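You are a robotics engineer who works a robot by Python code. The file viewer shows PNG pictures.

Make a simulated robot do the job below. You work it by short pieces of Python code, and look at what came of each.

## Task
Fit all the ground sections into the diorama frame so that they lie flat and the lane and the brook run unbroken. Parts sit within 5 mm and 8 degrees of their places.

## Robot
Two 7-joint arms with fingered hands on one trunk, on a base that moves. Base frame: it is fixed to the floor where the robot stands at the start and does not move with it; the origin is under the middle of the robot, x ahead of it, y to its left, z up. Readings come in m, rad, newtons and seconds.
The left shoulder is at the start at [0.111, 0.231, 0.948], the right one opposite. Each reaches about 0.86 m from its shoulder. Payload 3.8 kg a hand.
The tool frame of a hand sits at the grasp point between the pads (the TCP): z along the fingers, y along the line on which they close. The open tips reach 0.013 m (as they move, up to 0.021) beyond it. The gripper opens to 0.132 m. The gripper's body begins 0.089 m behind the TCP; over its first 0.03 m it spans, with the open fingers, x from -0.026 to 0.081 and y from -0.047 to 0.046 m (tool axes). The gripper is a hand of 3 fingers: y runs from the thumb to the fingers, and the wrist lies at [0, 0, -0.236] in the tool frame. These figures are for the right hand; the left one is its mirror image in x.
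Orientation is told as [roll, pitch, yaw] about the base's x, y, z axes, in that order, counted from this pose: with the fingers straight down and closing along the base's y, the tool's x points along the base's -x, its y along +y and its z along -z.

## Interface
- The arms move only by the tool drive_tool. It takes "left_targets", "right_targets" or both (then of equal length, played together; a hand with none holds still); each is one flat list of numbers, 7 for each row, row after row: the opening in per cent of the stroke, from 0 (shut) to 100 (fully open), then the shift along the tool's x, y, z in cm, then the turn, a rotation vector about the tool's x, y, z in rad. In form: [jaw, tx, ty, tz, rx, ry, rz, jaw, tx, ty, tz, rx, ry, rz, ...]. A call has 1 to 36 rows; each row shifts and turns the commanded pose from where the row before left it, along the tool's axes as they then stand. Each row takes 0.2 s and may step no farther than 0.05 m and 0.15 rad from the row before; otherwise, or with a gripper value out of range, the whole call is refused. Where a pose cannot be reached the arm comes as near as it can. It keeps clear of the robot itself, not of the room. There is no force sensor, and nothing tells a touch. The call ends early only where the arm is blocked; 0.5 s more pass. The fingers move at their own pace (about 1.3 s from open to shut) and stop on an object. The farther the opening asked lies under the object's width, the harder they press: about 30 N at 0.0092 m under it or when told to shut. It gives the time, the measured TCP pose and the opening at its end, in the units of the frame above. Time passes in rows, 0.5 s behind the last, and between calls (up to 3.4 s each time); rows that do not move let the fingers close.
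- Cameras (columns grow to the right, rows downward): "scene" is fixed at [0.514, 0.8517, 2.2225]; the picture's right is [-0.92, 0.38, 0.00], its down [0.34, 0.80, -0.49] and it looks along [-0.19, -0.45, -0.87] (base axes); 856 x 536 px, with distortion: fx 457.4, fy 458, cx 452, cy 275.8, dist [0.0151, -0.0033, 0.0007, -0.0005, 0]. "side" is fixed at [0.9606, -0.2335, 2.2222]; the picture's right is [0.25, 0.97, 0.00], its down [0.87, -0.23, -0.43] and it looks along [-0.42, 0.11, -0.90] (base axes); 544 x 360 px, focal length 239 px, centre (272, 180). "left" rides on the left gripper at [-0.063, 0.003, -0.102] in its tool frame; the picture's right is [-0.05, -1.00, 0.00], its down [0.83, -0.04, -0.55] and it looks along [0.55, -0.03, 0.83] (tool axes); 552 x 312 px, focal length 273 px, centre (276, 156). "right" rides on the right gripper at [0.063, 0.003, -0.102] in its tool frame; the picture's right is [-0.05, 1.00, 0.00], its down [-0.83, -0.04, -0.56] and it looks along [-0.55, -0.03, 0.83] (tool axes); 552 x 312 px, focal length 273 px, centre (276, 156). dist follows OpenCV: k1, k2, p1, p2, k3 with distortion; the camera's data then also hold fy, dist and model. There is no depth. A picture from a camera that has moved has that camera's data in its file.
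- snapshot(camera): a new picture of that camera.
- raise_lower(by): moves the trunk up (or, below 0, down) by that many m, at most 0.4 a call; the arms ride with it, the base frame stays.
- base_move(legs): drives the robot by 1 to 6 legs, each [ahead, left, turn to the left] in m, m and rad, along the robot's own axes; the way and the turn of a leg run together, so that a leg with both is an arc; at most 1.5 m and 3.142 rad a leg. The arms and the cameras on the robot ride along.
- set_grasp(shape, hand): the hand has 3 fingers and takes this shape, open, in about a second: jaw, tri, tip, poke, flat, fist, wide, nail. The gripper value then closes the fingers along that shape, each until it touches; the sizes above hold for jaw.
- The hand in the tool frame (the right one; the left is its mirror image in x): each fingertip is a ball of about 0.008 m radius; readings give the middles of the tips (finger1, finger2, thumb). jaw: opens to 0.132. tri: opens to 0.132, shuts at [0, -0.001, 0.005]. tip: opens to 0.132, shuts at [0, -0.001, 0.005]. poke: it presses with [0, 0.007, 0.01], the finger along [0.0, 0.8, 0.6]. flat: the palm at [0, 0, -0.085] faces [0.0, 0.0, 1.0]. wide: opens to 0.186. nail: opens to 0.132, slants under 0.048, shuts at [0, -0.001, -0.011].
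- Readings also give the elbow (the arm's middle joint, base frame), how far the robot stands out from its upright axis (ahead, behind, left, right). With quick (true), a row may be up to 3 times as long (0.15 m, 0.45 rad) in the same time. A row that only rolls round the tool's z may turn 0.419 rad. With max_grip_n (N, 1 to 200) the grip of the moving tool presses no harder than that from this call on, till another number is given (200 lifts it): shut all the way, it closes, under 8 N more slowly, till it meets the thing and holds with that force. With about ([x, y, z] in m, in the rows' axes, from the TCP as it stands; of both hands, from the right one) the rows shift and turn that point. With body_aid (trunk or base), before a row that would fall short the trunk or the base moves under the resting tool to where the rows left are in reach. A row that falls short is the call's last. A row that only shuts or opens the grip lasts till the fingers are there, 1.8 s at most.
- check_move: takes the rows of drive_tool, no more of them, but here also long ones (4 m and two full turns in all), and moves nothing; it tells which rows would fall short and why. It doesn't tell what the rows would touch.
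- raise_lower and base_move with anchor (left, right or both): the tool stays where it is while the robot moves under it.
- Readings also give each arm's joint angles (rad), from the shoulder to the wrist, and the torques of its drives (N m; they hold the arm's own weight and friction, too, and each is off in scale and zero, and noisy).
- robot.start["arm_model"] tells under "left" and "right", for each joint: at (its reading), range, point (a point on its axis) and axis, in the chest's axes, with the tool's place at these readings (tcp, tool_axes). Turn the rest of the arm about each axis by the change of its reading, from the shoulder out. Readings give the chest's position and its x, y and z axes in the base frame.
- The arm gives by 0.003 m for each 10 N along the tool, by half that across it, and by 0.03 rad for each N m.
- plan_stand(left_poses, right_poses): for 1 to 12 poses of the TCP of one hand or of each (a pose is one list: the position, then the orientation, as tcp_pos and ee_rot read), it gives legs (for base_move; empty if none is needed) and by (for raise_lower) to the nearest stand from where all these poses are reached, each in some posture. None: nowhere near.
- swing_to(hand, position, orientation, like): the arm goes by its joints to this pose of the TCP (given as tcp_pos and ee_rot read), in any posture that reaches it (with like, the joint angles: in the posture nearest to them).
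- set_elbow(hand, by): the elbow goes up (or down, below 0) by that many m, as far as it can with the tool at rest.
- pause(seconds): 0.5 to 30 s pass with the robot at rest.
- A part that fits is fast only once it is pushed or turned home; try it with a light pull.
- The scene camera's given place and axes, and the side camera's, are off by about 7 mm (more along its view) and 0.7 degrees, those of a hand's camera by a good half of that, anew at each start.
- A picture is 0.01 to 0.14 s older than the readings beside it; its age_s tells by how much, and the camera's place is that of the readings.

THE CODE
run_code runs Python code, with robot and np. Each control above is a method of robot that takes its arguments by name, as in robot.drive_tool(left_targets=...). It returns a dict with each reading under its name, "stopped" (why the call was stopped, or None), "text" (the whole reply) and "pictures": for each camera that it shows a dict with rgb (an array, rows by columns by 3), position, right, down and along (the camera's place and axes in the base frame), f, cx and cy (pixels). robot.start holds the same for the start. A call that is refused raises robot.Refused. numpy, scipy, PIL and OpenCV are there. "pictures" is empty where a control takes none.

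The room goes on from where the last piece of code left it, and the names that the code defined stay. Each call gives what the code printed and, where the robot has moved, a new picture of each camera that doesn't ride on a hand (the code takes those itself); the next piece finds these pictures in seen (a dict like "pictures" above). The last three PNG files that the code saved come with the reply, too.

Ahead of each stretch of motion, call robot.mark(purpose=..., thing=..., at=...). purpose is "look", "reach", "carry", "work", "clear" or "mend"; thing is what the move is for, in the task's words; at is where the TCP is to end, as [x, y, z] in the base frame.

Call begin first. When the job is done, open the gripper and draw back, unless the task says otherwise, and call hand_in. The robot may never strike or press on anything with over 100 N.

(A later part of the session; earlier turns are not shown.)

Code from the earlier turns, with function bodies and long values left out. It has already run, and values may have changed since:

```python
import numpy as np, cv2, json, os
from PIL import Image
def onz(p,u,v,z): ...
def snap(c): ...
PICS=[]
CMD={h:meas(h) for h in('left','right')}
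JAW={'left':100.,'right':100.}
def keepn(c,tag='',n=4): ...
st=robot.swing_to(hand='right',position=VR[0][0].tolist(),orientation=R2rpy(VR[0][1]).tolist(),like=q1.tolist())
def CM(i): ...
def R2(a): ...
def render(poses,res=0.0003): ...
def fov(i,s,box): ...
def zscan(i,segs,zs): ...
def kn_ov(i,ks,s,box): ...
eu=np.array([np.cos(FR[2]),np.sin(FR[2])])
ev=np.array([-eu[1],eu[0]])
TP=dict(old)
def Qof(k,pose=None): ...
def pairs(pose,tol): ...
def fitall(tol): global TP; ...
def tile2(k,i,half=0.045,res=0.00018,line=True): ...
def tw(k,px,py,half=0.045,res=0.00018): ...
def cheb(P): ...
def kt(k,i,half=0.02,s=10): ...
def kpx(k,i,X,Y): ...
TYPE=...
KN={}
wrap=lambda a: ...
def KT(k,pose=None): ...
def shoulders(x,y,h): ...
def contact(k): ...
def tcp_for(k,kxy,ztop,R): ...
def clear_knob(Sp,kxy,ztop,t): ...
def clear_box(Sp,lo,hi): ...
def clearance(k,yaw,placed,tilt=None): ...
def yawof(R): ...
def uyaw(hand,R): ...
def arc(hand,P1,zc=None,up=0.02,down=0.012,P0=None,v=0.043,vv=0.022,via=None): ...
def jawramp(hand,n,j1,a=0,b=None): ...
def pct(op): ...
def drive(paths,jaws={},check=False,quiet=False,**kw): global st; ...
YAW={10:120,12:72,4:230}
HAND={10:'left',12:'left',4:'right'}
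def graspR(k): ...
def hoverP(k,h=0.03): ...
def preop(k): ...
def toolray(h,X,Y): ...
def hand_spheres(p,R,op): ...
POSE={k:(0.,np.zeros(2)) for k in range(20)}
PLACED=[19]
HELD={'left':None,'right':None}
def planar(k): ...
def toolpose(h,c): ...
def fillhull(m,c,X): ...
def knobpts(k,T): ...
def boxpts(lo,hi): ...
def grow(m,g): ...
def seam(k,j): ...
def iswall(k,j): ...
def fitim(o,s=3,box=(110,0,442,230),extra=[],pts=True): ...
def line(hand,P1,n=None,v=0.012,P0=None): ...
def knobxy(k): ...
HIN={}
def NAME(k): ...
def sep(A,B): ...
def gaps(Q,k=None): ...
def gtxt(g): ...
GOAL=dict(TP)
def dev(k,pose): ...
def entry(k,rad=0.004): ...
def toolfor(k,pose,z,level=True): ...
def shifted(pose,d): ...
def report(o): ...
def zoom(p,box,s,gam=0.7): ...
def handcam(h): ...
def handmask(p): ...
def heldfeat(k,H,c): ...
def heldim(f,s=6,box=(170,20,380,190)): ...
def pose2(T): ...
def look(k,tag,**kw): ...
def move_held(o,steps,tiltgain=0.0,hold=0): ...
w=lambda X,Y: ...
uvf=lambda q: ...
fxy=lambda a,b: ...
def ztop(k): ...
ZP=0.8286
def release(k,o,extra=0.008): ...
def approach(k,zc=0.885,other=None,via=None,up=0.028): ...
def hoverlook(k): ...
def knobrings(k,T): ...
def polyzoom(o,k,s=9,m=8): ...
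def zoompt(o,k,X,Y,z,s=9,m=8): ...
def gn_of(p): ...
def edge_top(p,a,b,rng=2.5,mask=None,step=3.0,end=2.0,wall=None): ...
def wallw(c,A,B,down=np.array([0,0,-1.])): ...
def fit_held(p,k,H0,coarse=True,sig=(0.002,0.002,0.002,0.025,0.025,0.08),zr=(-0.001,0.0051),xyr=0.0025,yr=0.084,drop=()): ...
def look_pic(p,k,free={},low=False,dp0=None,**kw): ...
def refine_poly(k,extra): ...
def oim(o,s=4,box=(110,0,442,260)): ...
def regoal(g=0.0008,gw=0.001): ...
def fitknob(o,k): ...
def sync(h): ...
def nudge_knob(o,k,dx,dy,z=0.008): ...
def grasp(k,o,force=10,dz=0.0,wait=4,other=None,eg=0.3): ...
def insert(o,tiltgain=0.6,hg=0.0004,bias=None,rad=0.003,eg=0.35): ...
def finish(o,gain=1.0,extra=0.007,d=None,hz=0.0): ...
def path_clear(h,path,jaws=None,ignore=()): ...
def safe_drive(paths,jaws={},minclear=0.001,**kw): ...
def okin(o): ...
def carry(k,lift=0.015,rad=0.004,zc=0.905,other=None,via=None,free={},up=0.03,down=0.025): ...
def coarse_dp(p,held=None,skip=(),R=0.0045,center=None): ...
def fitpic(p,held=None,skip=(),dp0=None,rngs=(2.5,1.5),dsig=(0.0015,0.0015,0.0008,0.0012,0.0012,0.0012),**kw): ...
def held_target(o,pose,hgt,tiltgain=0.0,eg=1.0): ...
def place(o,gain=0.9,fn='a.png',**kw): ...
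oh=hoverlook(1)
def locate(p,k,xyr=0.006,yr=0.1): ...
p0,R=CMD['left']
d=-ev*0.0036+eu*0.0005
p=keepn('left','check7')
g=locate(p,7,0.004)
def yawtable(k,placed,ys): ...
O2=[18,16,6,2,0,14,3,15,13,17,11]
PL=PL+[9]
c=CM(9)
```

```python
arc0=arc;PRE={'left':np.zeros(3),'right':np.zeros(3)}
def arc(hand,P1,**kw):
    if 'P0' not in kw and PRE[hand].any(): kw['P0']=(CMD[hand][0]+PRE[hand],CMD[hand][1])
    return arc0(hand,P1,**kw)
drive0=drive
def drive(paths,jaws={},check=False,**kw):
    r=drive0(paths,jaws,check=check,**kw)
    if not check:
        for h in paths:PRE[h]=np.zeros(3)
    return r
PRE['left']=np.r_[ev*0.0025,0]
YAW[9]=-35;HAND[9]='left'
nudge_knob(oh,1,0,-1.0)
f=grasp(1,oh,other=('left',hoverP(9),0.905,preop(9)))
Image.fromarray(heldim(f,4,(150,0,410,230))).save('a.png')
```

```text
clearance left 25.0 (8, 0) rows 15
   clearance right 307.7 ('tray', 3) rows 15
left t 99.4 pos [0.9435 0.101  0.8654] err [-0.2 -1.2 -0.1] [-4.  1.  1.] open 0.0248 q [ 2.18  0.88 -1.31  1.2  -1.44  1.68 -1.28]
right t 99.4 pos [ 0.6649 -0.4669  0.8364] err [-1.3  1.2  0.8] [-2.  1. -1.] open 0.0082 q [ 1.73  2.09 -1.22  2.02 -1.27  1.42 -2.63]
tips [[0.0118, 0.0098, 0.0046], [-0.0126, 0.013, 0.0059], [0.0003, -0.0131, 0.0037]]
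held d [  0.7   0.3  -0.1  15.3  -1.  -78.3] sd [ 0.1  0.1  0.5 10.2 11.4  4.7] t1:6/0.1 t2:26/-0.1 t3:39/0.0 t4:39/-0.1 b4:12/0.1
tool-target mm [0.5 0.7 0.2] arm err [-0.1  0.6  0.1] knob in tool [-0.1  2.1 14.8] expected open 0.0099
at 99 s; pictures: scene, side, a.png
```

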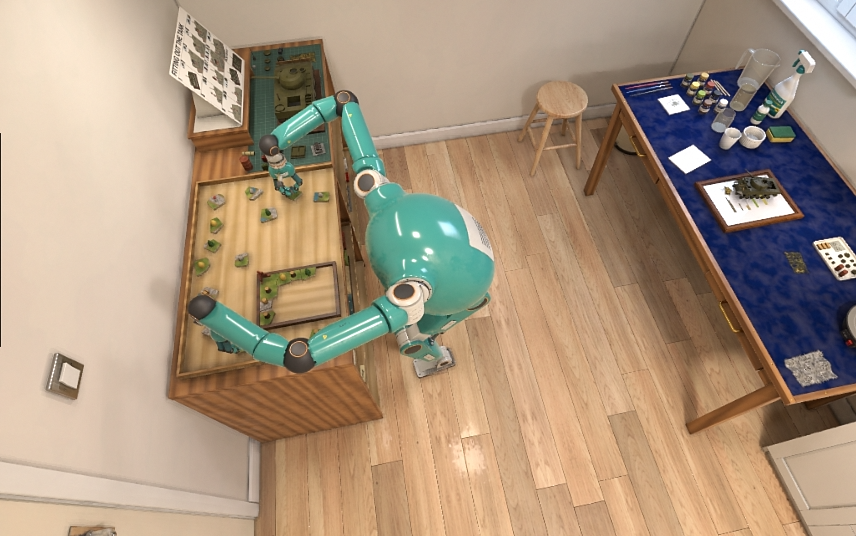

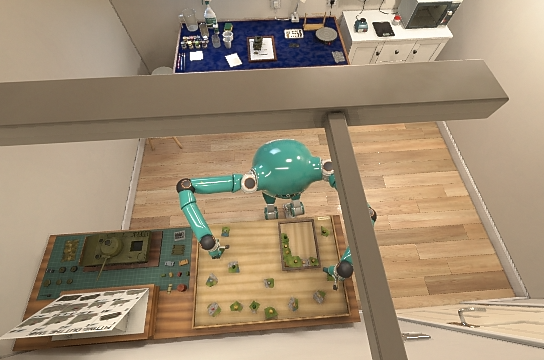

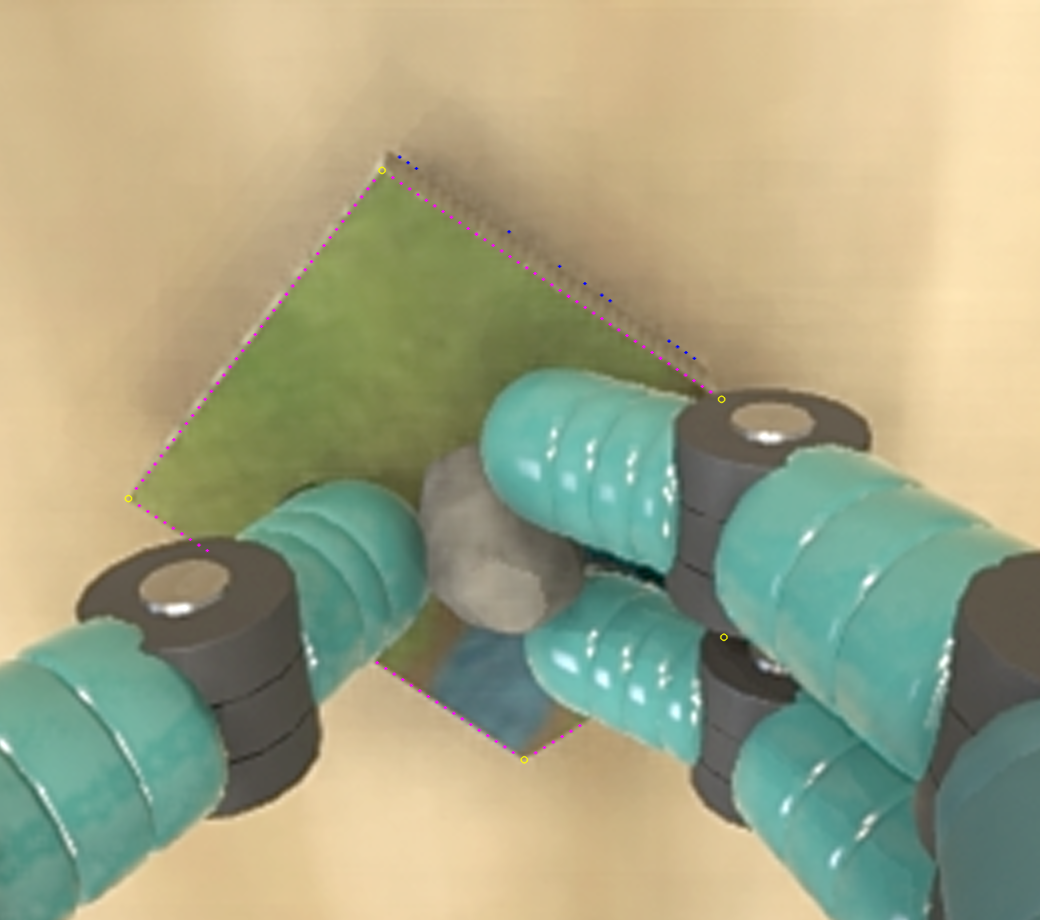

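```python
import inspect
ps=snap('scene');pd_=snap('side')
im=ps['rgb'];print(im.shape)
Image.fromarray(im).resize((1712,1072),Image.BICUBIC).save('a.png')
Image.fromarray(np.hstack([snap('left')['rgb'],snap('right')['rgb']])).save('b.png')
print(CMD['left'][0],CMD['right'][0],JAW,PRE)
```

```text
(536, 856, 3)
[0.94370602 0.10224594 0.86553292] [ 0.66617633 -0.468083    0.83564649] {'left': np.float64(19.047000519915727), 'right': 0} {'left': array([0., 0., 0.]), 'right': array([0., 0., 0.])}
at 99 s; pictures: a.png, b.png
```

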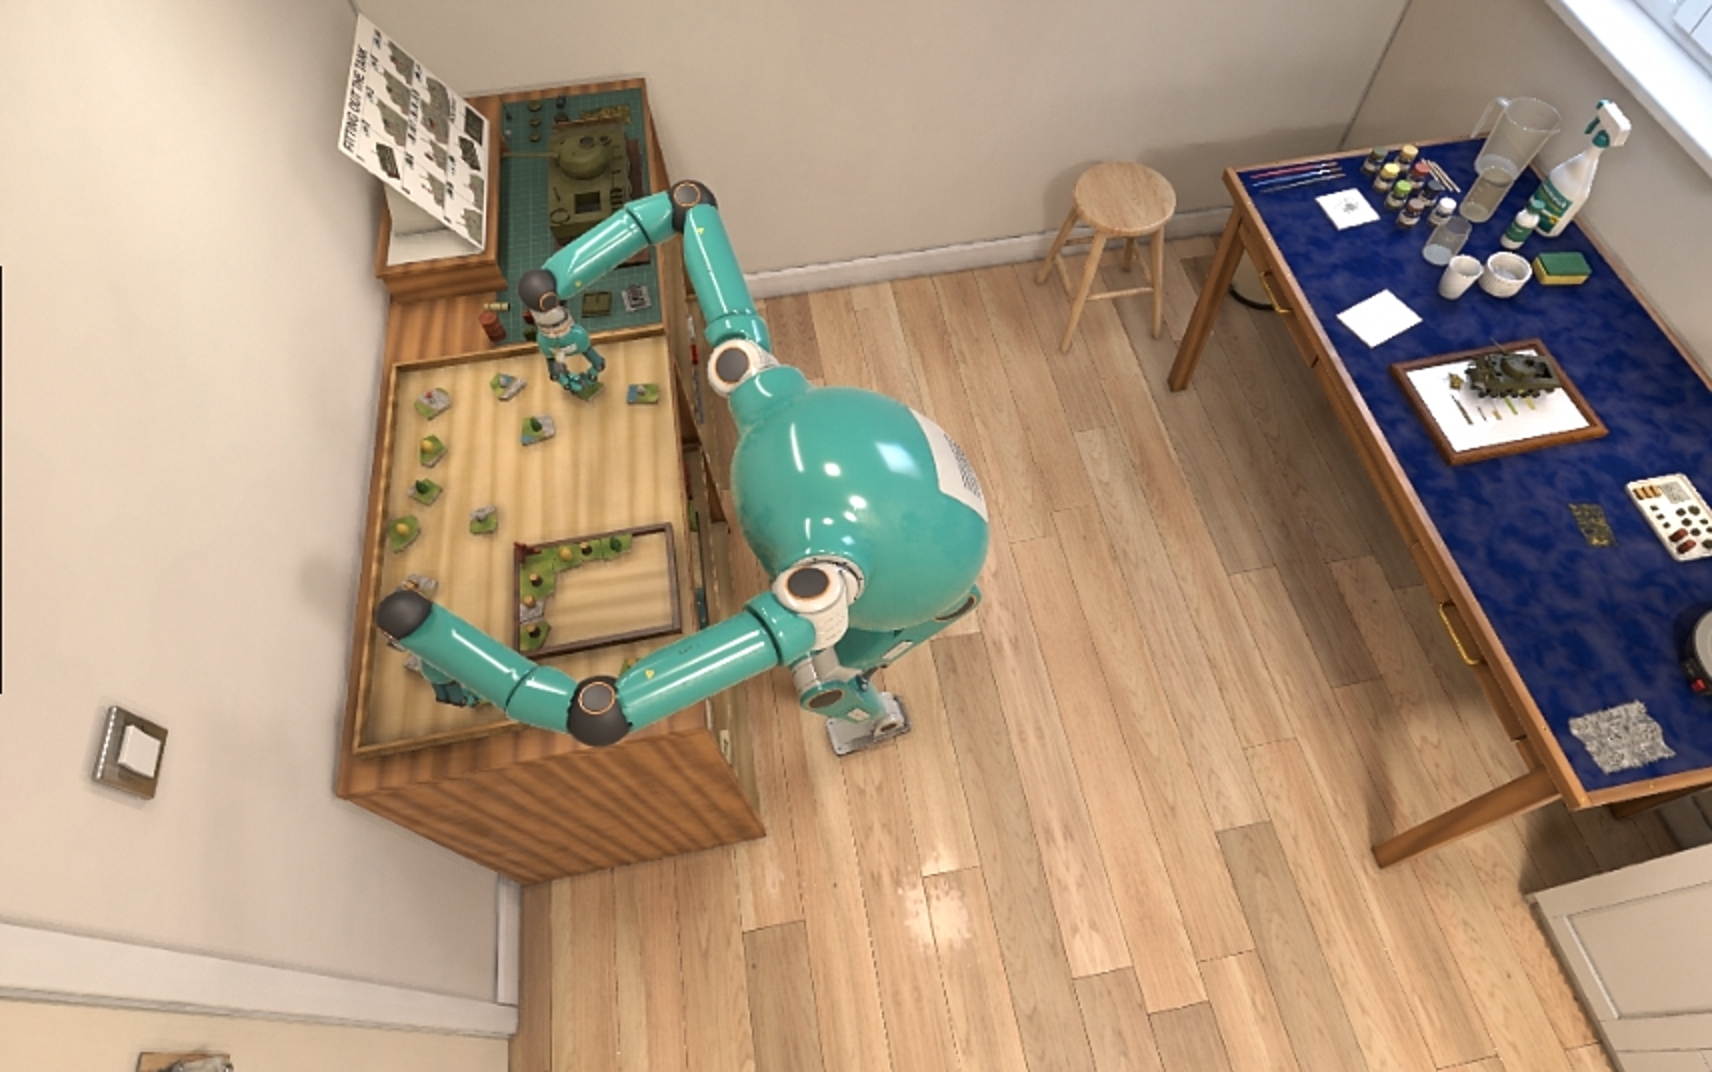

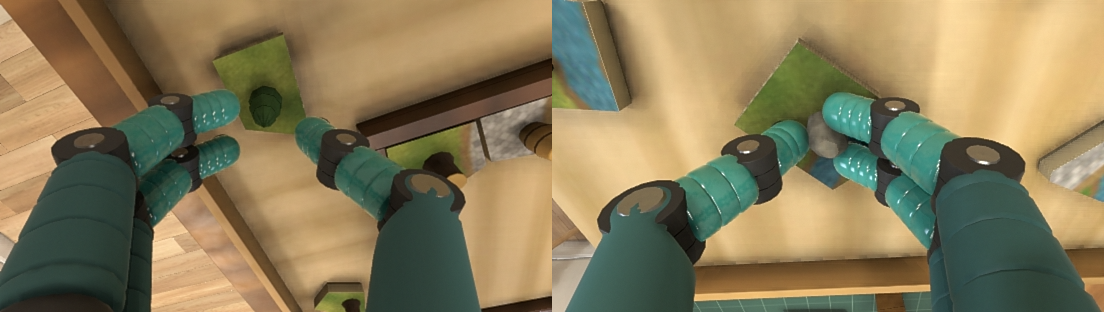

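```python
o=carry(1,free={7:0.0008})
Image.fromarray(oim(o,3)).save('a.png')
print('P7',dev(7,POSE[7]),gtxt(gaps(Qof(7,POSE),7)))
```

```text
goal dev [-0.1 -0.4 -0. ] gaps 7:0.8 near:1.2 right:1.1 | entry [-0.   2.5] 7:1.2 near:1.2 right:3.6
   clearance right 15.2 (7, 14) rows 15
right t 102.7 pos [ 0.6333 -0.0669  0.8593] err [-2.6 -0.9  0.9] [-1. -3.  1.] open 0.0066 q [ 2.15  0.94 -1.12  2.32 -1.3   1.65 -1.93]
held d [ 0.1 -0.   0.4  2.6  7.3 -8.6] sd [ 0.1  0.2  0.7 11.  15.1  4.8] t1:5/0.0 t2:22/-0.0 t3:39/0.0 t4:39/-0.0 b4:36/-0.2
dp [-0.2  1.4 -1.8  0.4  0.5 -0.5] sd [0.21 0.37 0.32]
   vs goal u,v -2.5 2.9 th 0.6; height 15.5; tilt [1.  0.3] gaps 7:3.8 near:-1.4 right:3.7 | arm err [-2.2  0.8  0.9] [ 0. -2.  2.]
P7 [-0.3 -0.7  0. ] 8:1.5 right:0.4
at 103 s; pictures: scene, side, a.png
```

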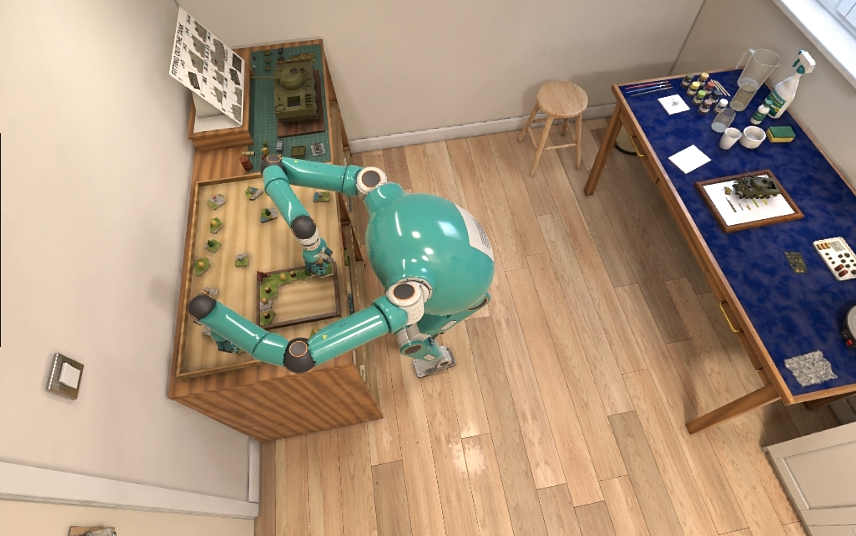

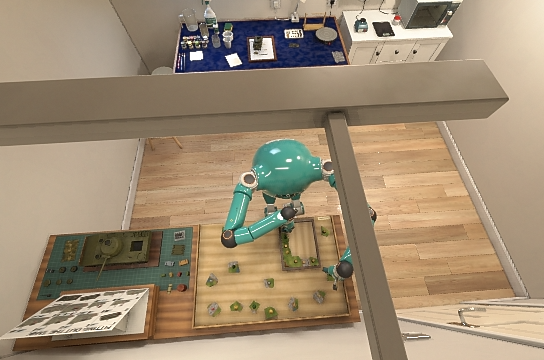

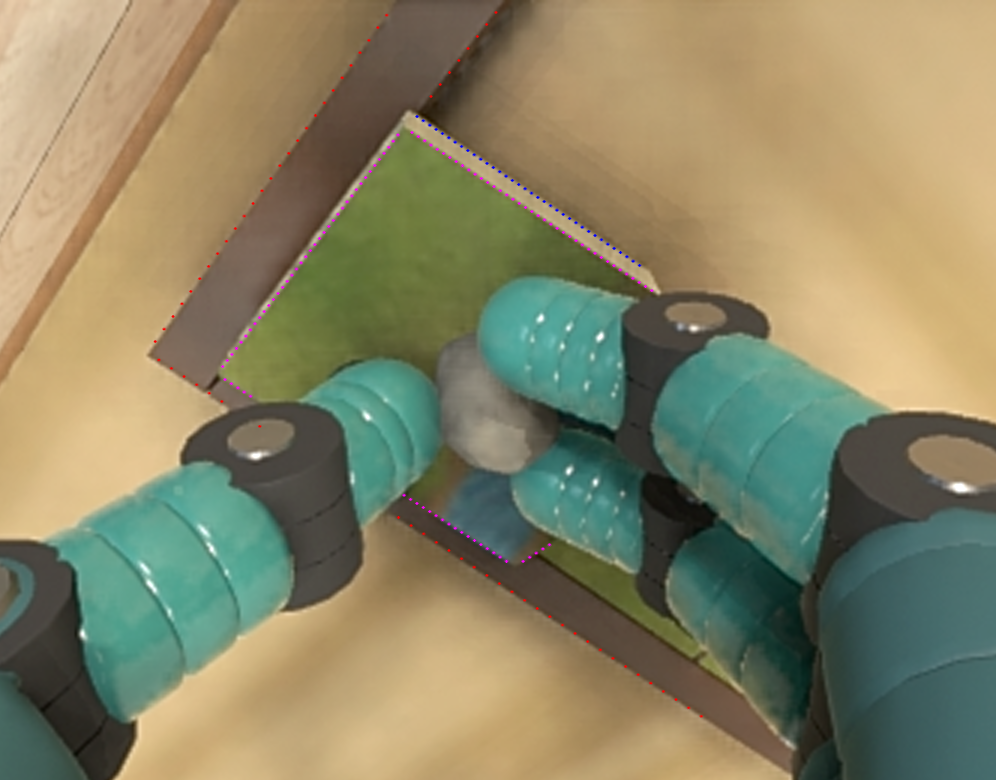

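```python
o=look(1,'over2',free={7:0.0008})
print(o['p']['position'],PICS[-2]['position'])
```

```text
held d [ 0.   0.  -0.1  0.1  2.   0.1] sd [ 0.1  0.2  0.7 10.9 15.   4.8] t1:5/0.0 t2:22/-0.0 t3:39/0.0 t4:39/0.0 b4:36/-0.2
dp [-0.2  1.4 -1.8  0.4  0.5 -0.5] sd [0.21 0.37 0.32]
   vs goal u,v -2.5 3.0 th 0.6; height 15.6; tilt [1.1 0.2] gaps 7:3.9 near:-1.4 right:3.8 | arm err [-2.2  0.8  0.9] [ 0. -2.  2.]
[ 0.6015 -0.0124  0.9633] [ 0.6015 -0.0124  0.9633]
at 103 s; pictures: none, as the robot has not moved
```

```python
def align(o,rad=0.003,eg=0.9,hgt=0.0128,tiltgain=0.6,free={}):
    k=o['held'];h=HAND[k];regoal();d=entry(k,rad)
    P=held_target(o,shifted(GOAL[k],d),hgt,tiltgain,eg);drive({h:[P]});return look(k,'al',free=free)
o=align(o)
Image.fromarray(np.hstack([oim(o,3),cv2.resize(render({k:TP[k] for k in range(20) if k in TP}),(600,780))])).save('a.png')
```

```text
right t 103.2 pos [ 0.6357 -0.0673  0.8577] err [-2.1 -0.2  2. ] [ 3. -3.  1.] open 0.0066 q [ 2.14  0.95 -1.12  2.33 -1.32  1.64 -1.92]
held d [-0.   0.   0.  -0.4 -0.1 -0.6] sd [ 0.1  0.2  0.7 11.  14.9  4.8] t1:5/0.0 t2:22/-0.1 t3:39/0.0 t4:39/0.0 b4:36/-0.2
dp [ 0.2  1.4  0.   0.2 -0.3 -0.4] sd [0.21 0.35 0.31]
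   vs goal u,v 0.2 2.8 th 0.0; height 13.3; tilt [ 0.4 -0.1] gaps 7:1.1 near:1.4 right:3.9 | arm err [-1.8  1.2  1.4] [ 3. -2.  2.]
at 103 s; pictures: scene, side, a.png
```

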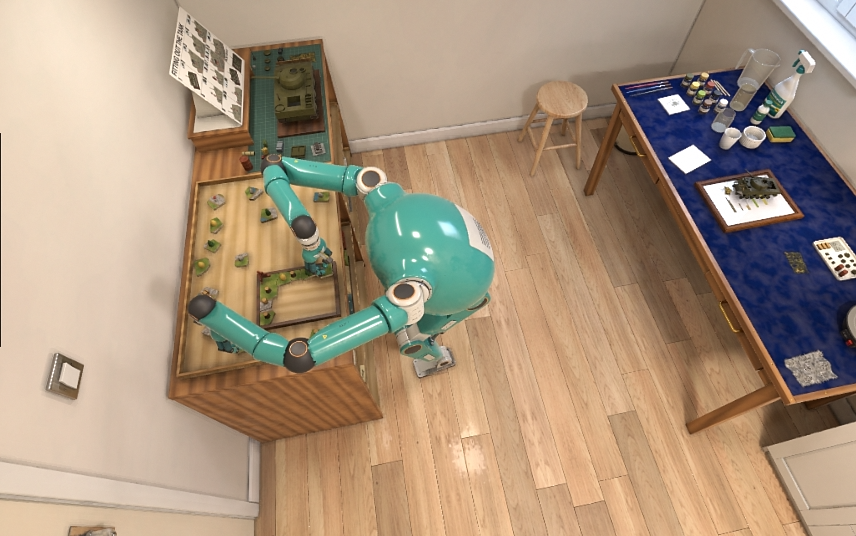

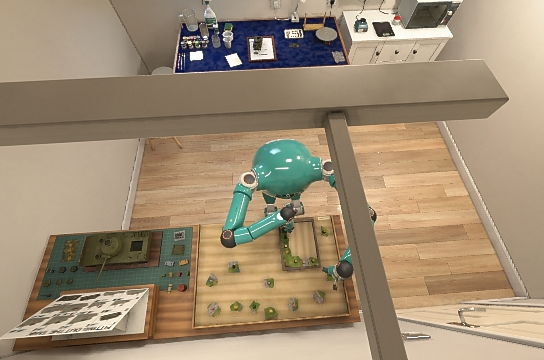

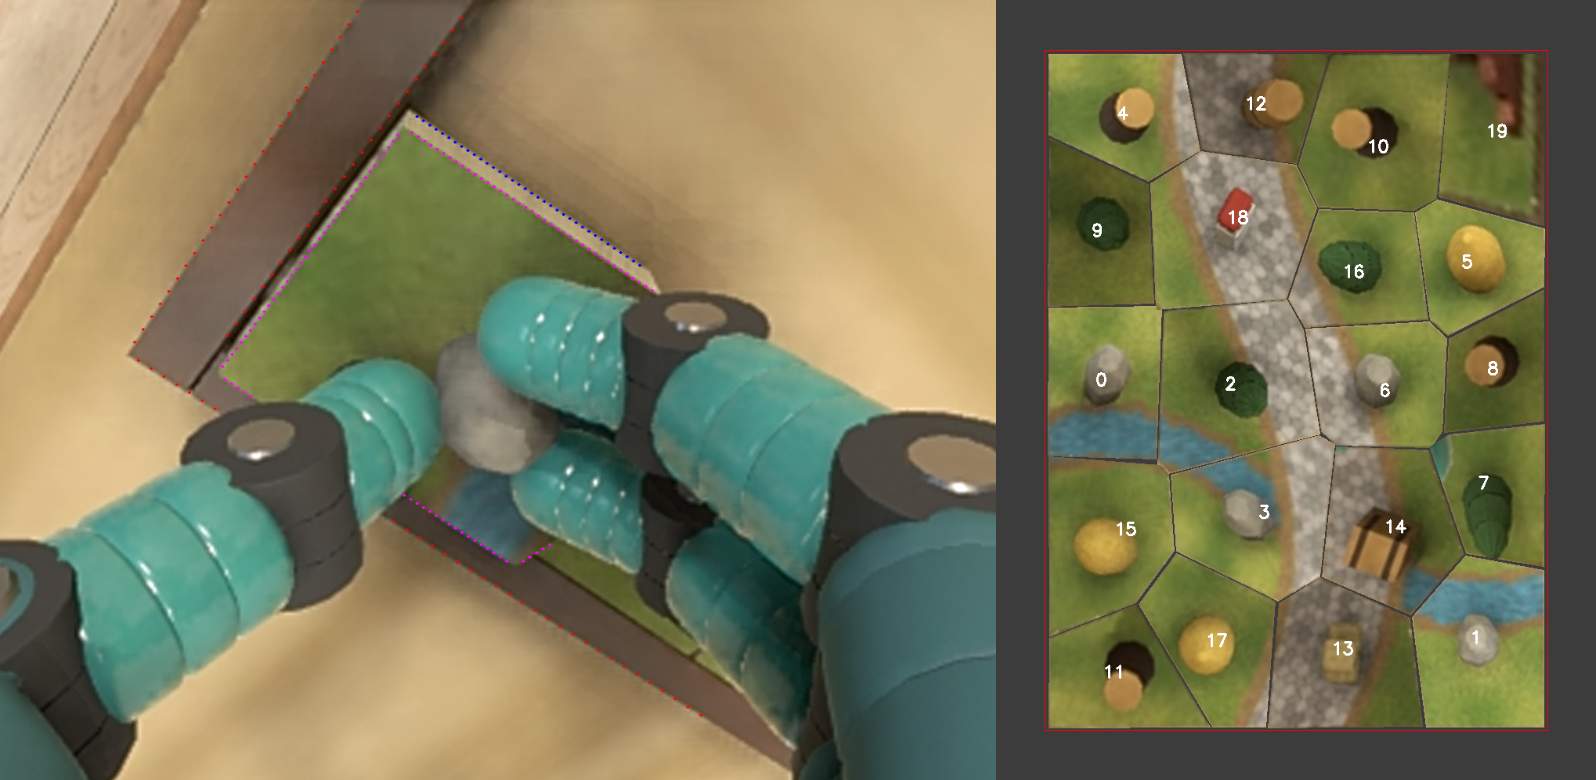

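```python
def check_free(r,k,s=3):
    g=locate(r['p'],k);POSE[k]=g['pose'];print('   located: dev',dev(k,POSE[k]),'gaps',gtxt(gaps(Qof(k,POSE),k)));return g
r=place(o,eg=0.85)
g=check_free(r,1)
```

```text
entry gaps 7:1.2 near:1.2 right:3.6 goal gaps 7:0.8 near:1.2 right:1.1
right t 104.9 pos [ 0.6352 -0.0695  0.8429] err [-1.6  0.4  0. ] [4. 1. 2.] open 0.0066 q [ 2.11  0.96 -1.14  2.34 -1.35  1.63 -1.92]
held d [ 0.1  0.   0.   0.3 -0.6  2.7] sd [0.3 0.4 0.4 9.8 9.7 8.2] t4:39/-0.0 b4:33/0.2
dp [-0.2  0.9 -0.2  0.1  0.1 -0.2] sd [0.19 0.37 0.3 ]
   vs goal u,v 0.3 0.1 th -0.1; height -0.5; tilt [ 0.3 -0.1] gaps 7:0.4 near:1.5 right:1.1 | arm err [-1.1  1.1  0.4] [5. 0. 3.]
open 0.0155 dp [-0.2  0.9 -0.2  0.1  0.2 -0.2] sd [0.19 0.36 0.31] | P1 d [-0.  -0.2  1.8] 4:31/-0.0
   placed: dev [-0.1 -0.6  0.1] gaps 7:0.7 near:1.3 right:0.8
held d [-0.3 -0.2 -0.3 -0.2 -1.4 -9.1] sd [0.1 0.1 0.2 2.9 2.9 4.9] t1:7/-0.5 t2:23/-0.0 t3:39/-0.1 t4:37/-0.1
   located: dev [ 0.  -1.   0.6] gaps 7:0.7 near:1.2 right:0.1
at 107 s; pictures: scene, side, a.png
```

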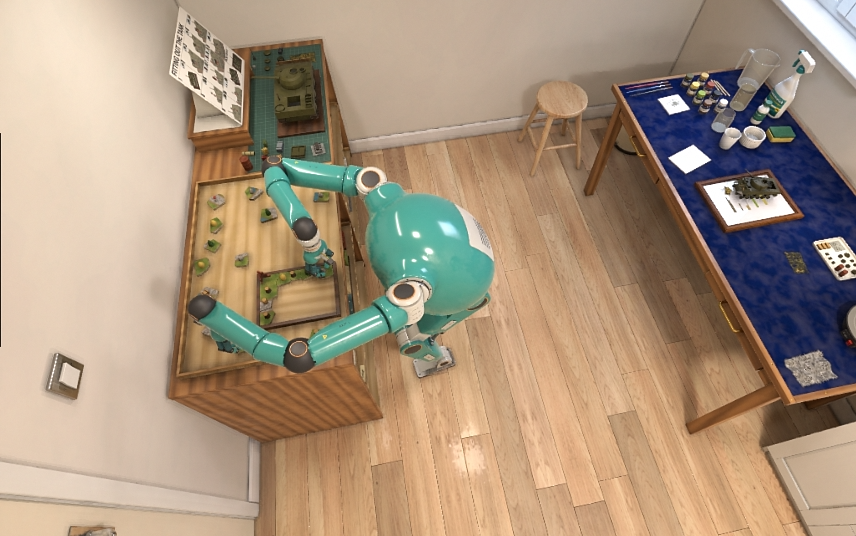

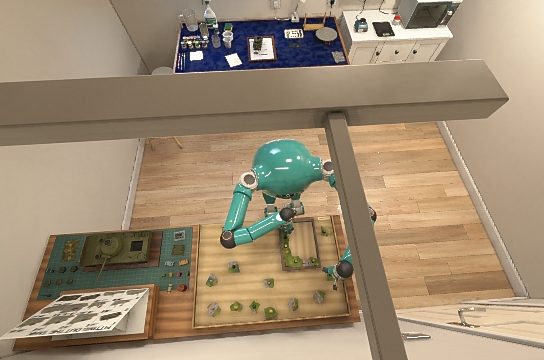

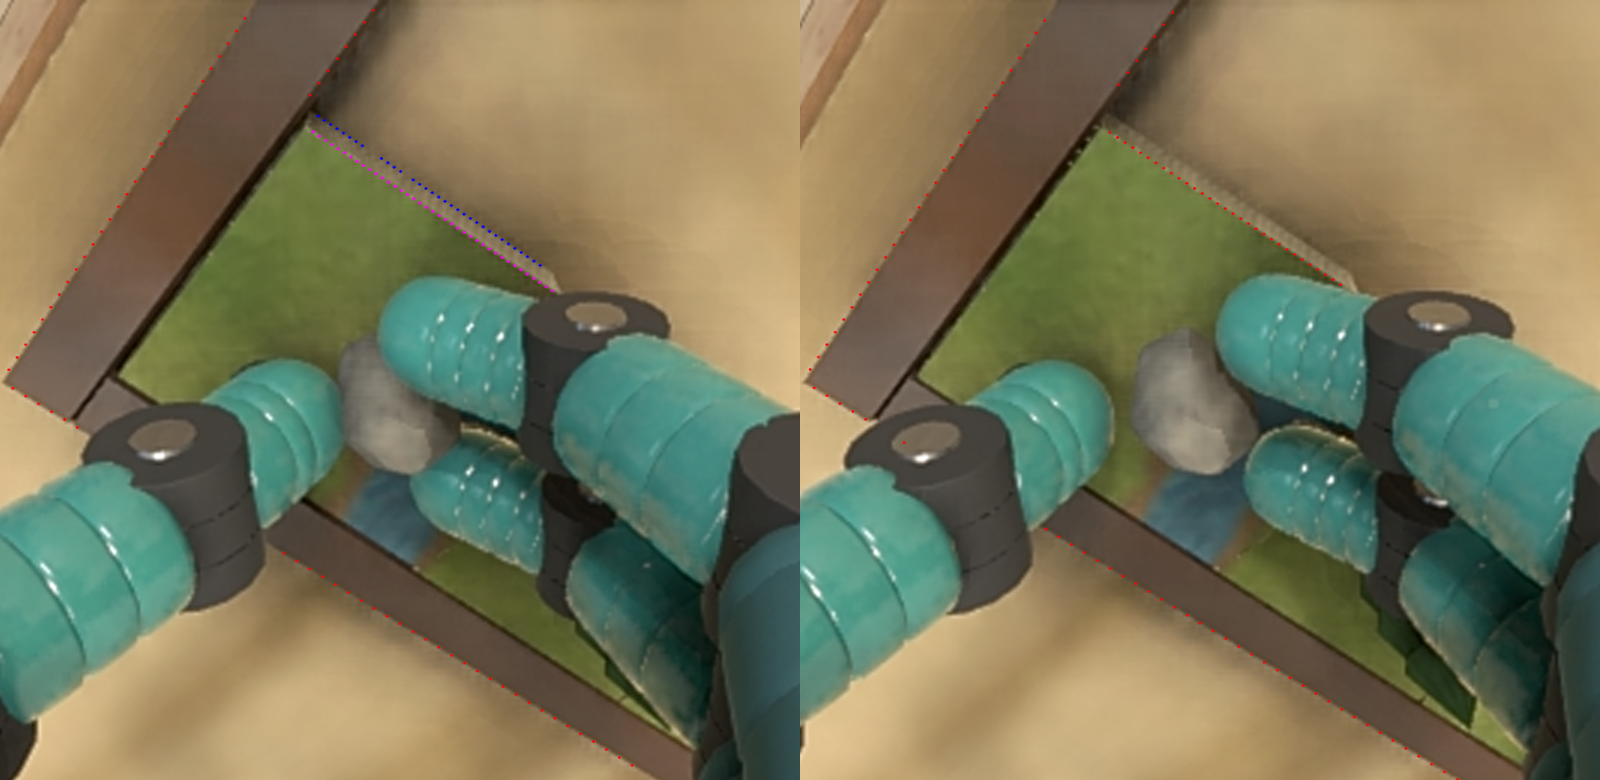

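```python
oh=hoverlook(9)
Image.fromarray(fitim(oh,4,(110,0,442,200),knobrings(9,oh['Ts'][9]))).save('a.png')
Image.fromarray(polyzoom(oh,9)).save('b.png')
yawtable(9,PLACED,[-55,-45,-35,-25,-15])
yawtable(0,PLACED+[9],range(180,300,10))
print(np.degrees(uyaw('right',CMD['right'][1])),knobxy(0),KT(0),knobxy(9),KT(9))
for k in range(19):
    if k not in PLACED: print(k,TYPE[k],knobxy(k).round(3),KT(k).round(3))
```

```text
dp [-0.1  1.   0.1  0.2 -0.2 -0.1] sd [0.36 0.4  0.35] | P9 d [-0.   0.  -1.5] 0:24/0.0 1:27/0.1 2:16/0.0 3:13/0.1
P9 vertex change mm [0.1 0.2 0.1 0. ] | close res 0:28/0.0 1:33/0.0 2:20/-0.0 3:16/0.1
   arm err [-0.3 -0.8 -0.5]
9 turn -176 -55:20/19 -45:18/22 -35:18/18 -25:18/15 -15:19/12
0 turn -172 180:99/37 190:99/35 200:99/31 210:99/26 220:99/21 230:99/17 240:99/12 250:99/9 260:99/10 270:99/14 280:99/19 290:99/24
303.007184933637 [ 0.56543348 -0.40985603] [0.75752993 0.05694046] [0.9449038  0.10400574] [0.81561782 0.04699775]
0 rock [ 0.565 -0.41 ] [0.758 0.057]
2 tree [ 0.771 -0.398] [0.747 0.006]
3 rock [ 0.811 -0.528] [0.699 0.01 ]
6 rock [ 0.9   -0.231] [ 0.738 -0.046]
9 tree [0.945 0.104] [0.816 0.047]
11 stump [0.714 0.15 ] [0.652 0.066]
13 bags [1.026 0.005] [ 0.642 -0.016]
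14 crate [ 1.031 -0.132] [ 0.684 -0.042]
15 hay [ 1.033 -0.255] [0.697 0.065]
16 tree [ 0.989 -0.333] [ 0.783 -0.046]
17 hay [ 0.968 -0.423] [0.655 0.034]
18 post [ 0.946 -0.538] [ 0.805 -0.002]
at 107 s; pictures: a.png, b.png
```

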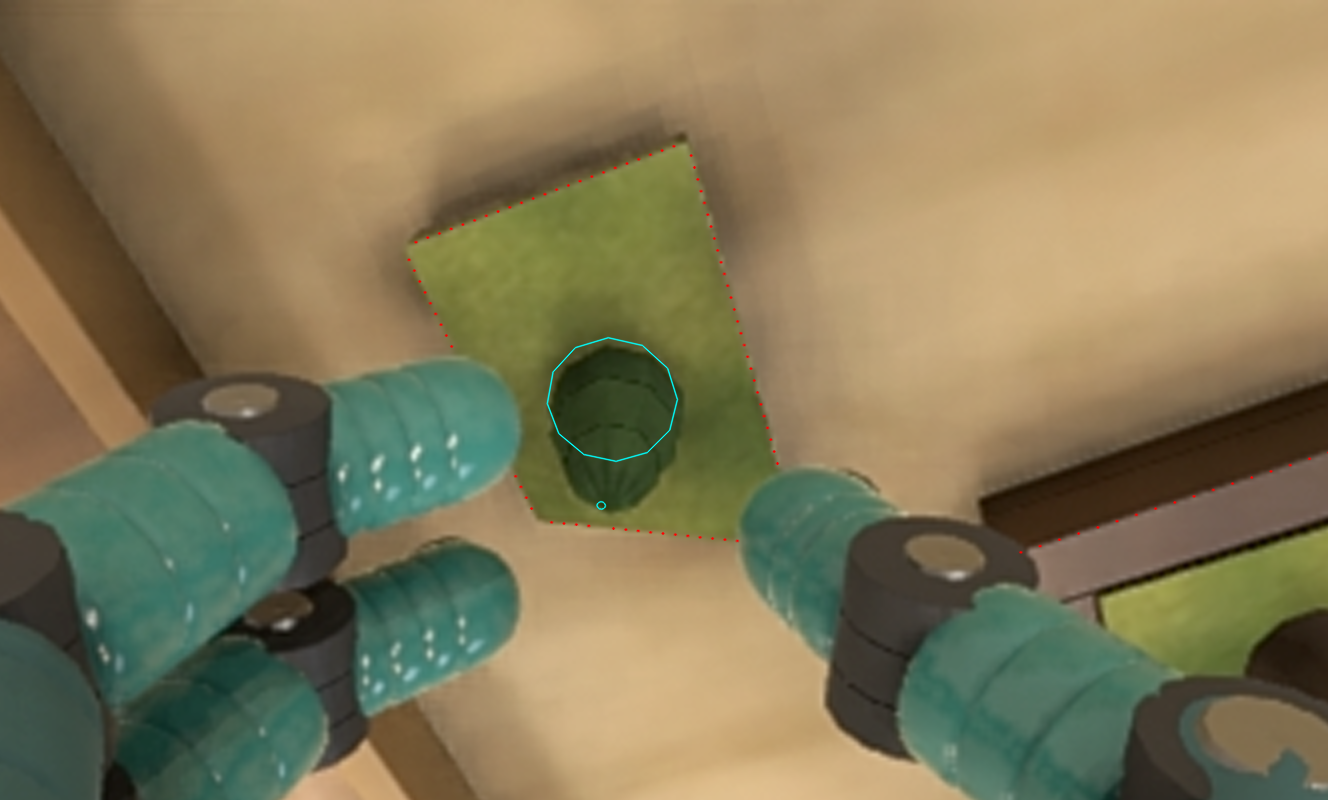

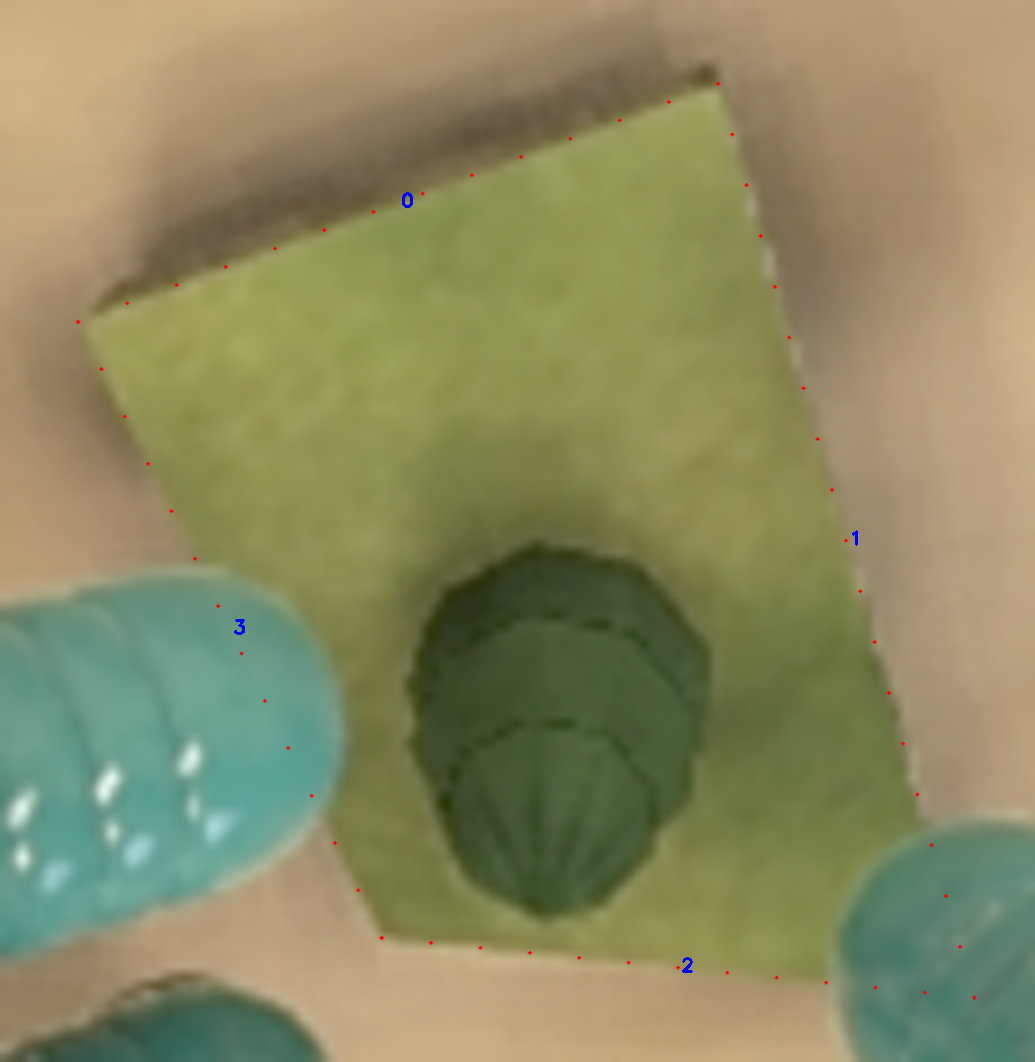

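```python
nudge_knob(oh,9,1.5,1.5,0.004)
YAW[0]=275;HAND[0]='right'
f=grasp(9,oh,other=('right',hoverP(0),0.895,preop(0)))
Image.fromarray(heldim(f,4,(150,0,400,200))).save('a.png')
```

```text
clearance right 12.8 (7, 0) rows 15
   clearance left 14.8 ('tray', 4) rows 15
right t 110.2 pos [ 0.5644 -0.4094  0.8638] err [ 1.2  0.7 -1.7] [ 0. -2.  7.] open 0.0222 q [ 1.73  2.41 -1.14  2.41 -1.14  1.38 -2.85]
left t 110.2 pos [0.942  0.1025 0.8365] err [-0.5  0.2  1.1] [-4.  1.  1.] open 0.0066 q [ 2.13  0.88 -1.32  1.23 -1.46  1.63 -1.27]
tips [[-0.0117, 0.0139, 0.0046], [0.012, 0.0107, 0.0049], [-0.0001, -0.0109, 0.0036]]
held d [ 0.2  1.4  0.7  5.9 -2.4 55.6] sd [ 0.2  0.2  0.4 15.3 13.   6.7] t0:35/-0.0 b0:9/0.7 t1:30/0.1 t2:8/0.1 t3:15/0.0
tool-target mm [-0.5  0.8  0.4] arm err [-0.6  0.6  0.6] knob in tool [-0.6  3.2 15.9] expected open 0.0111
at 110 s; pictures: scene, side, a.png
```

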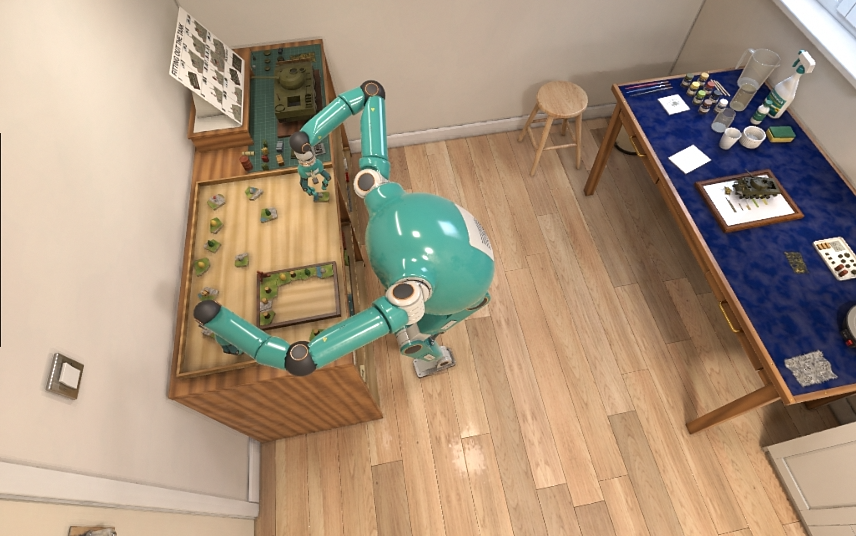

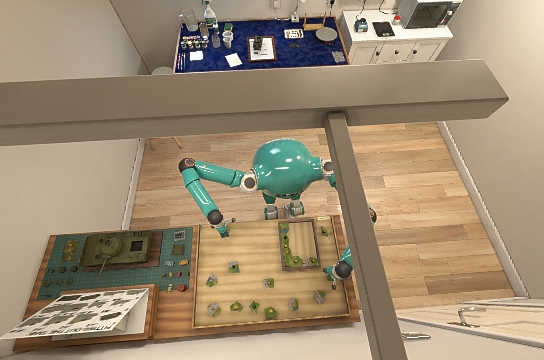

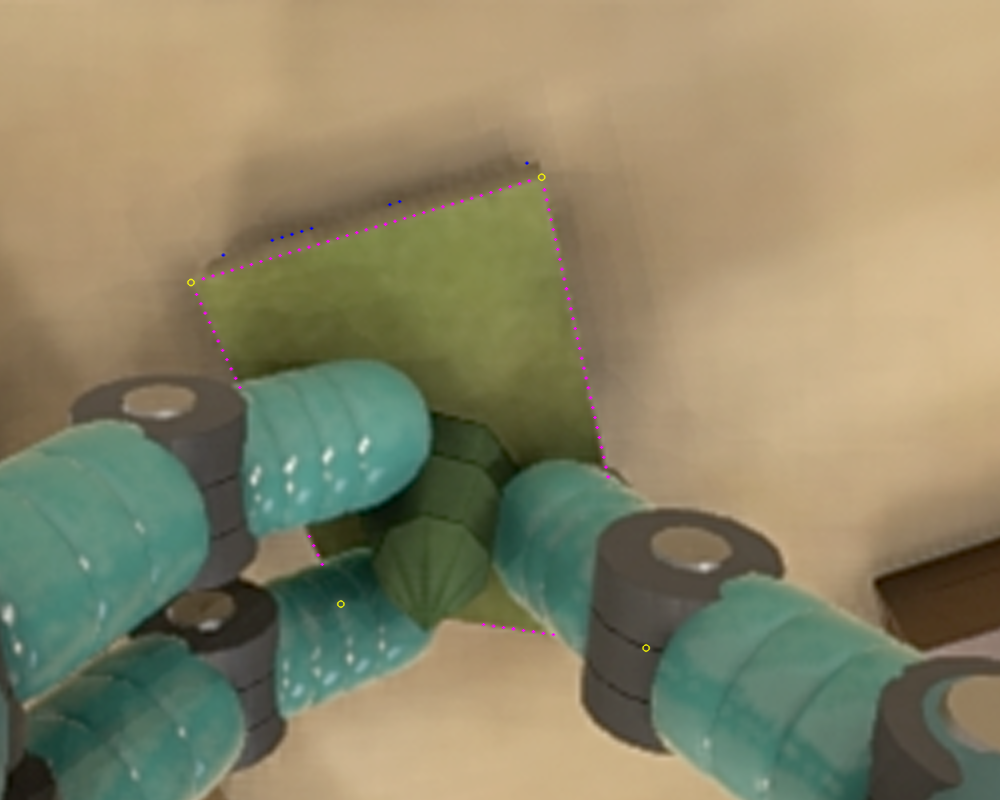

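```python
o=carry(9,free={4:0.0005})
Image.fromarray(oim(o,3)).save('a.png')
```

```text
goal dev [-0.2 -0.2  0.5] gaps 4:0.6 left:1.3 | entry [-3.6 -1.7] 4:3.2 left:3.0
   clearance left 11.6 (4, 27) rows 28
left t 116.2 pos [0.8146 0.048  0.8606] err [-0.1 -0.7  1.1] [ 2.  2. -0.] open 0.007 q [ 2.36  0.96 -1.53  1.74 -1.26  1.48  2.44]
held d [  0.1   0.1   0.5  -6.4 -16.6  16. ] sd [ 0.2  0.2  0.5 19.4 14.   7. ] t0:35/0.0 b0:32/-0.2 t1:30/-0.0 t2:6/0.0 t3:13/0.0
dp [-1.7  0.2 -0.3 -0.2  1.   0.3] sd [0.4  0.22 0.28]
   vs goal u,v -4.6 -2.0 th -0.9; height 14.7; tilt [ 1.1 -0.3] gaps 4:3.5 left:3.1 | arm err [-0.8 -0.1  0.2] [3. 2. 1.]
at 116 s; pictures: scene, side, a.png
```

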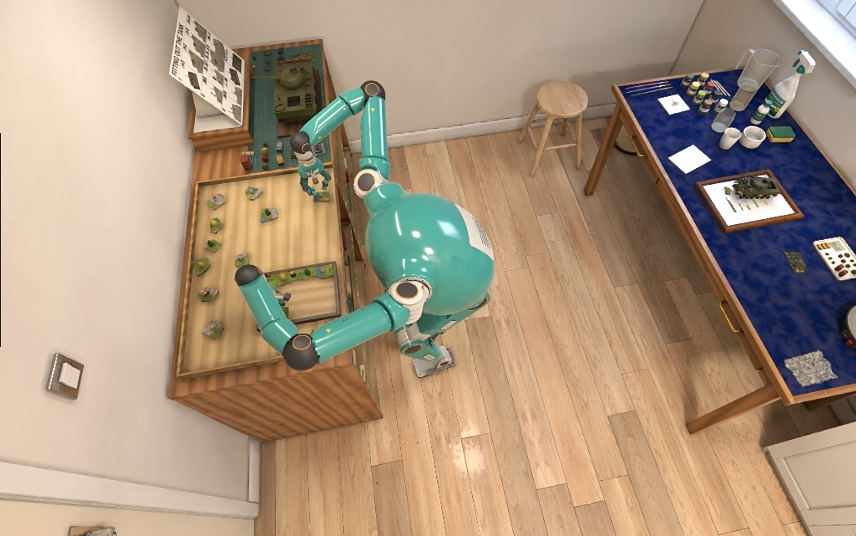

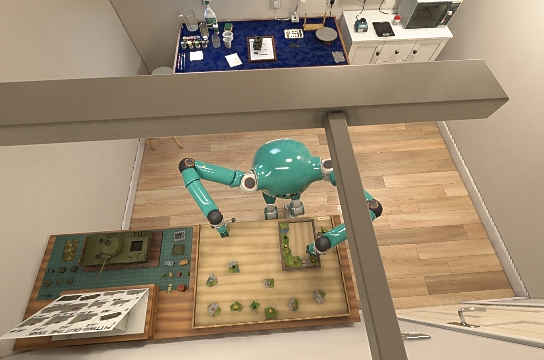

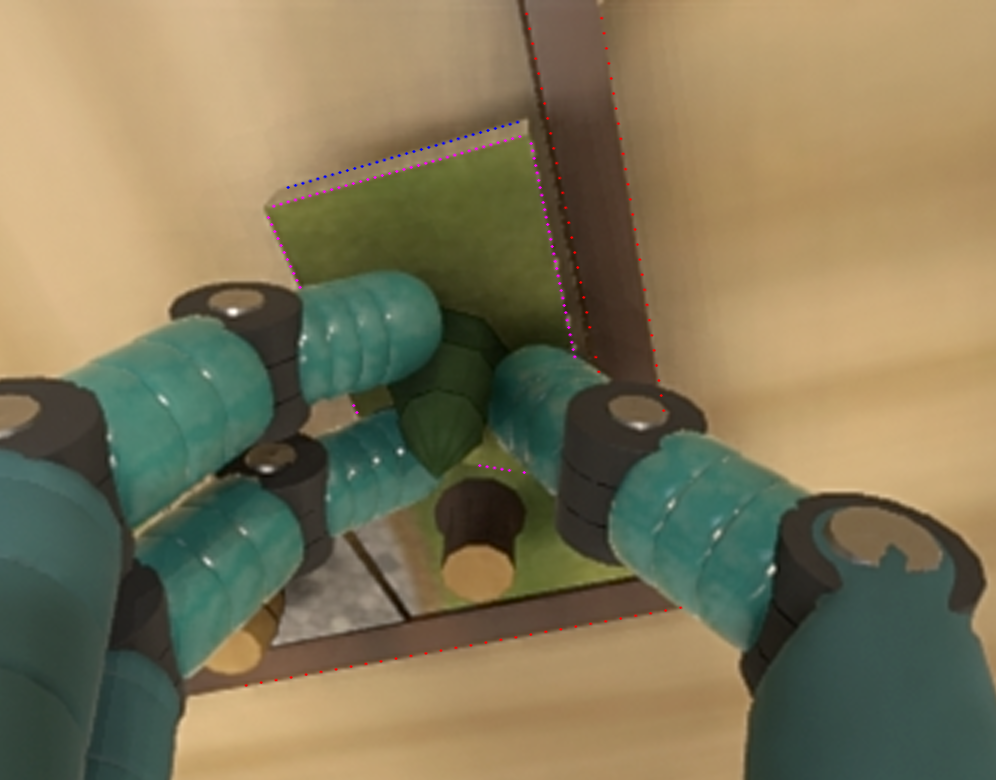

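```python
def finish(o,gain=1.0,extra=0.007,d=None,hz=0.0,grip=None):
    k=o['held'];h=HAND[k];pose=o['pose'];dd=(KT(k,GOAL)-KT(k,{k:pose}))*gain if d is None else d
    th=pose[0]+wrap(GOAL[k][0]-pose[0]);np_=(th,KT(k,{k:pose})+dd-R2(th)@KN[k])
    P1=held_target(o,np_,o['z']-ZP);P2=held_target(o,np_,min(0,o['z']-ZP)+hz)
    robot.mark(purpose="carry",thing=NAME(k),at=P2[0].tolist())
    kt=HIN[k][0]@np.r_[KN[k],0.009]+HIN[k][1];off=abs(kt[1]-contact(k)[1])
    j=pct(contact(k)[0]+max(extra,2*off+0.0045));drive({h:[P1,P2,P2,P2]},{h:[0,0,0,j]},quiet=True,**({'max_grip_n':grip} if grip else {}))
    HELD[h]=None;POSE[k]=GOAL[k];PLACED.append(k);p=keepn(h,'free%d'%k)
    r=fitpic(p,free={k:0.0008},dp0=o['x'][:6]);print('open',st[h+'_opening'],r['txt']);print('   placed: dev',dev(k,POSE[k]),'gaps',gtxt(gaps(Qof(k,POSE),k)));return r
def place(o,gain=0.9,fn='a.png',hz=0.0,grip=None,extra=0.007,**kw):
    o=insert(o,**kw);im0=oim(o,3);globals()['oin']=o
    if not okin(o):
        Image.fromarray(im0).save(fn);globals()['o']=o;raise RuntimeError('check before release')
    r=finish(o,gain=gain,hz=hz,grip=grip,extra=extra);Image.fromarray(np.hstack([im0[:,100:900],oim(r,3)[:,100:900]])).save(fn);return r
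r=place(o,hz=-0.0006,grip=4)
g=check_free(r,9)
```

```text
entry gaps 4:2.6 left:2.6 goal gaps 4:0.6 left:1.3
left t 117.8 pos [0.8189 0.049  0.8469] err [ 0.1 -0.2  1.7] [-1.  0. -2.] open 0.0067 q [ 2.33  0.96 -1.54  1.75 -1.3   1.45  2.46]
held d [-0.   0.  -0.  -0.3 -0.4 -2.9] sd [0.2 0.2 0.4 9.6 9.2 6.8] t0:35/0.0 b0:19/-0.1 t3:14/0.0
dp [-0.5 -0.4 -0.9  0.1  0.4  0.4] sd [0.39 0.21 0.28]
   vs goal u,v 0.0 -0.6 th -0.1; height 0.1; tilt [0.4 0.2] gaps 4:0.3 left:1.9 | arm err [-0.3  0.3 -0.1] [-2.  1. -3.]
open 0.017 dp [-0.3  1.  -0.3 -0.   0.7  0.5] sd [0.48 0.21 0.3 ] | P9 d [ -0.3   0.6 -11.1] 0:29/0.0 3:10/0.1
   placed: dev [-0.6  0.3 -0.1] gaps 4:0.8 left:0.8
held d [-0.3 -0.2  0.  -0.2 -0.4 -3.5] sd [0.1 0.1 0.2 3.  2.9 5.4] t0:35/0.0 t1:28/-0.0 t2:13/0.1 t3:12/-0.1
   located: dev [-0.9  0.6  0.1] gaps 4:1.2 left:0.6
at 119 s; pictures: scene, side, a.png
```

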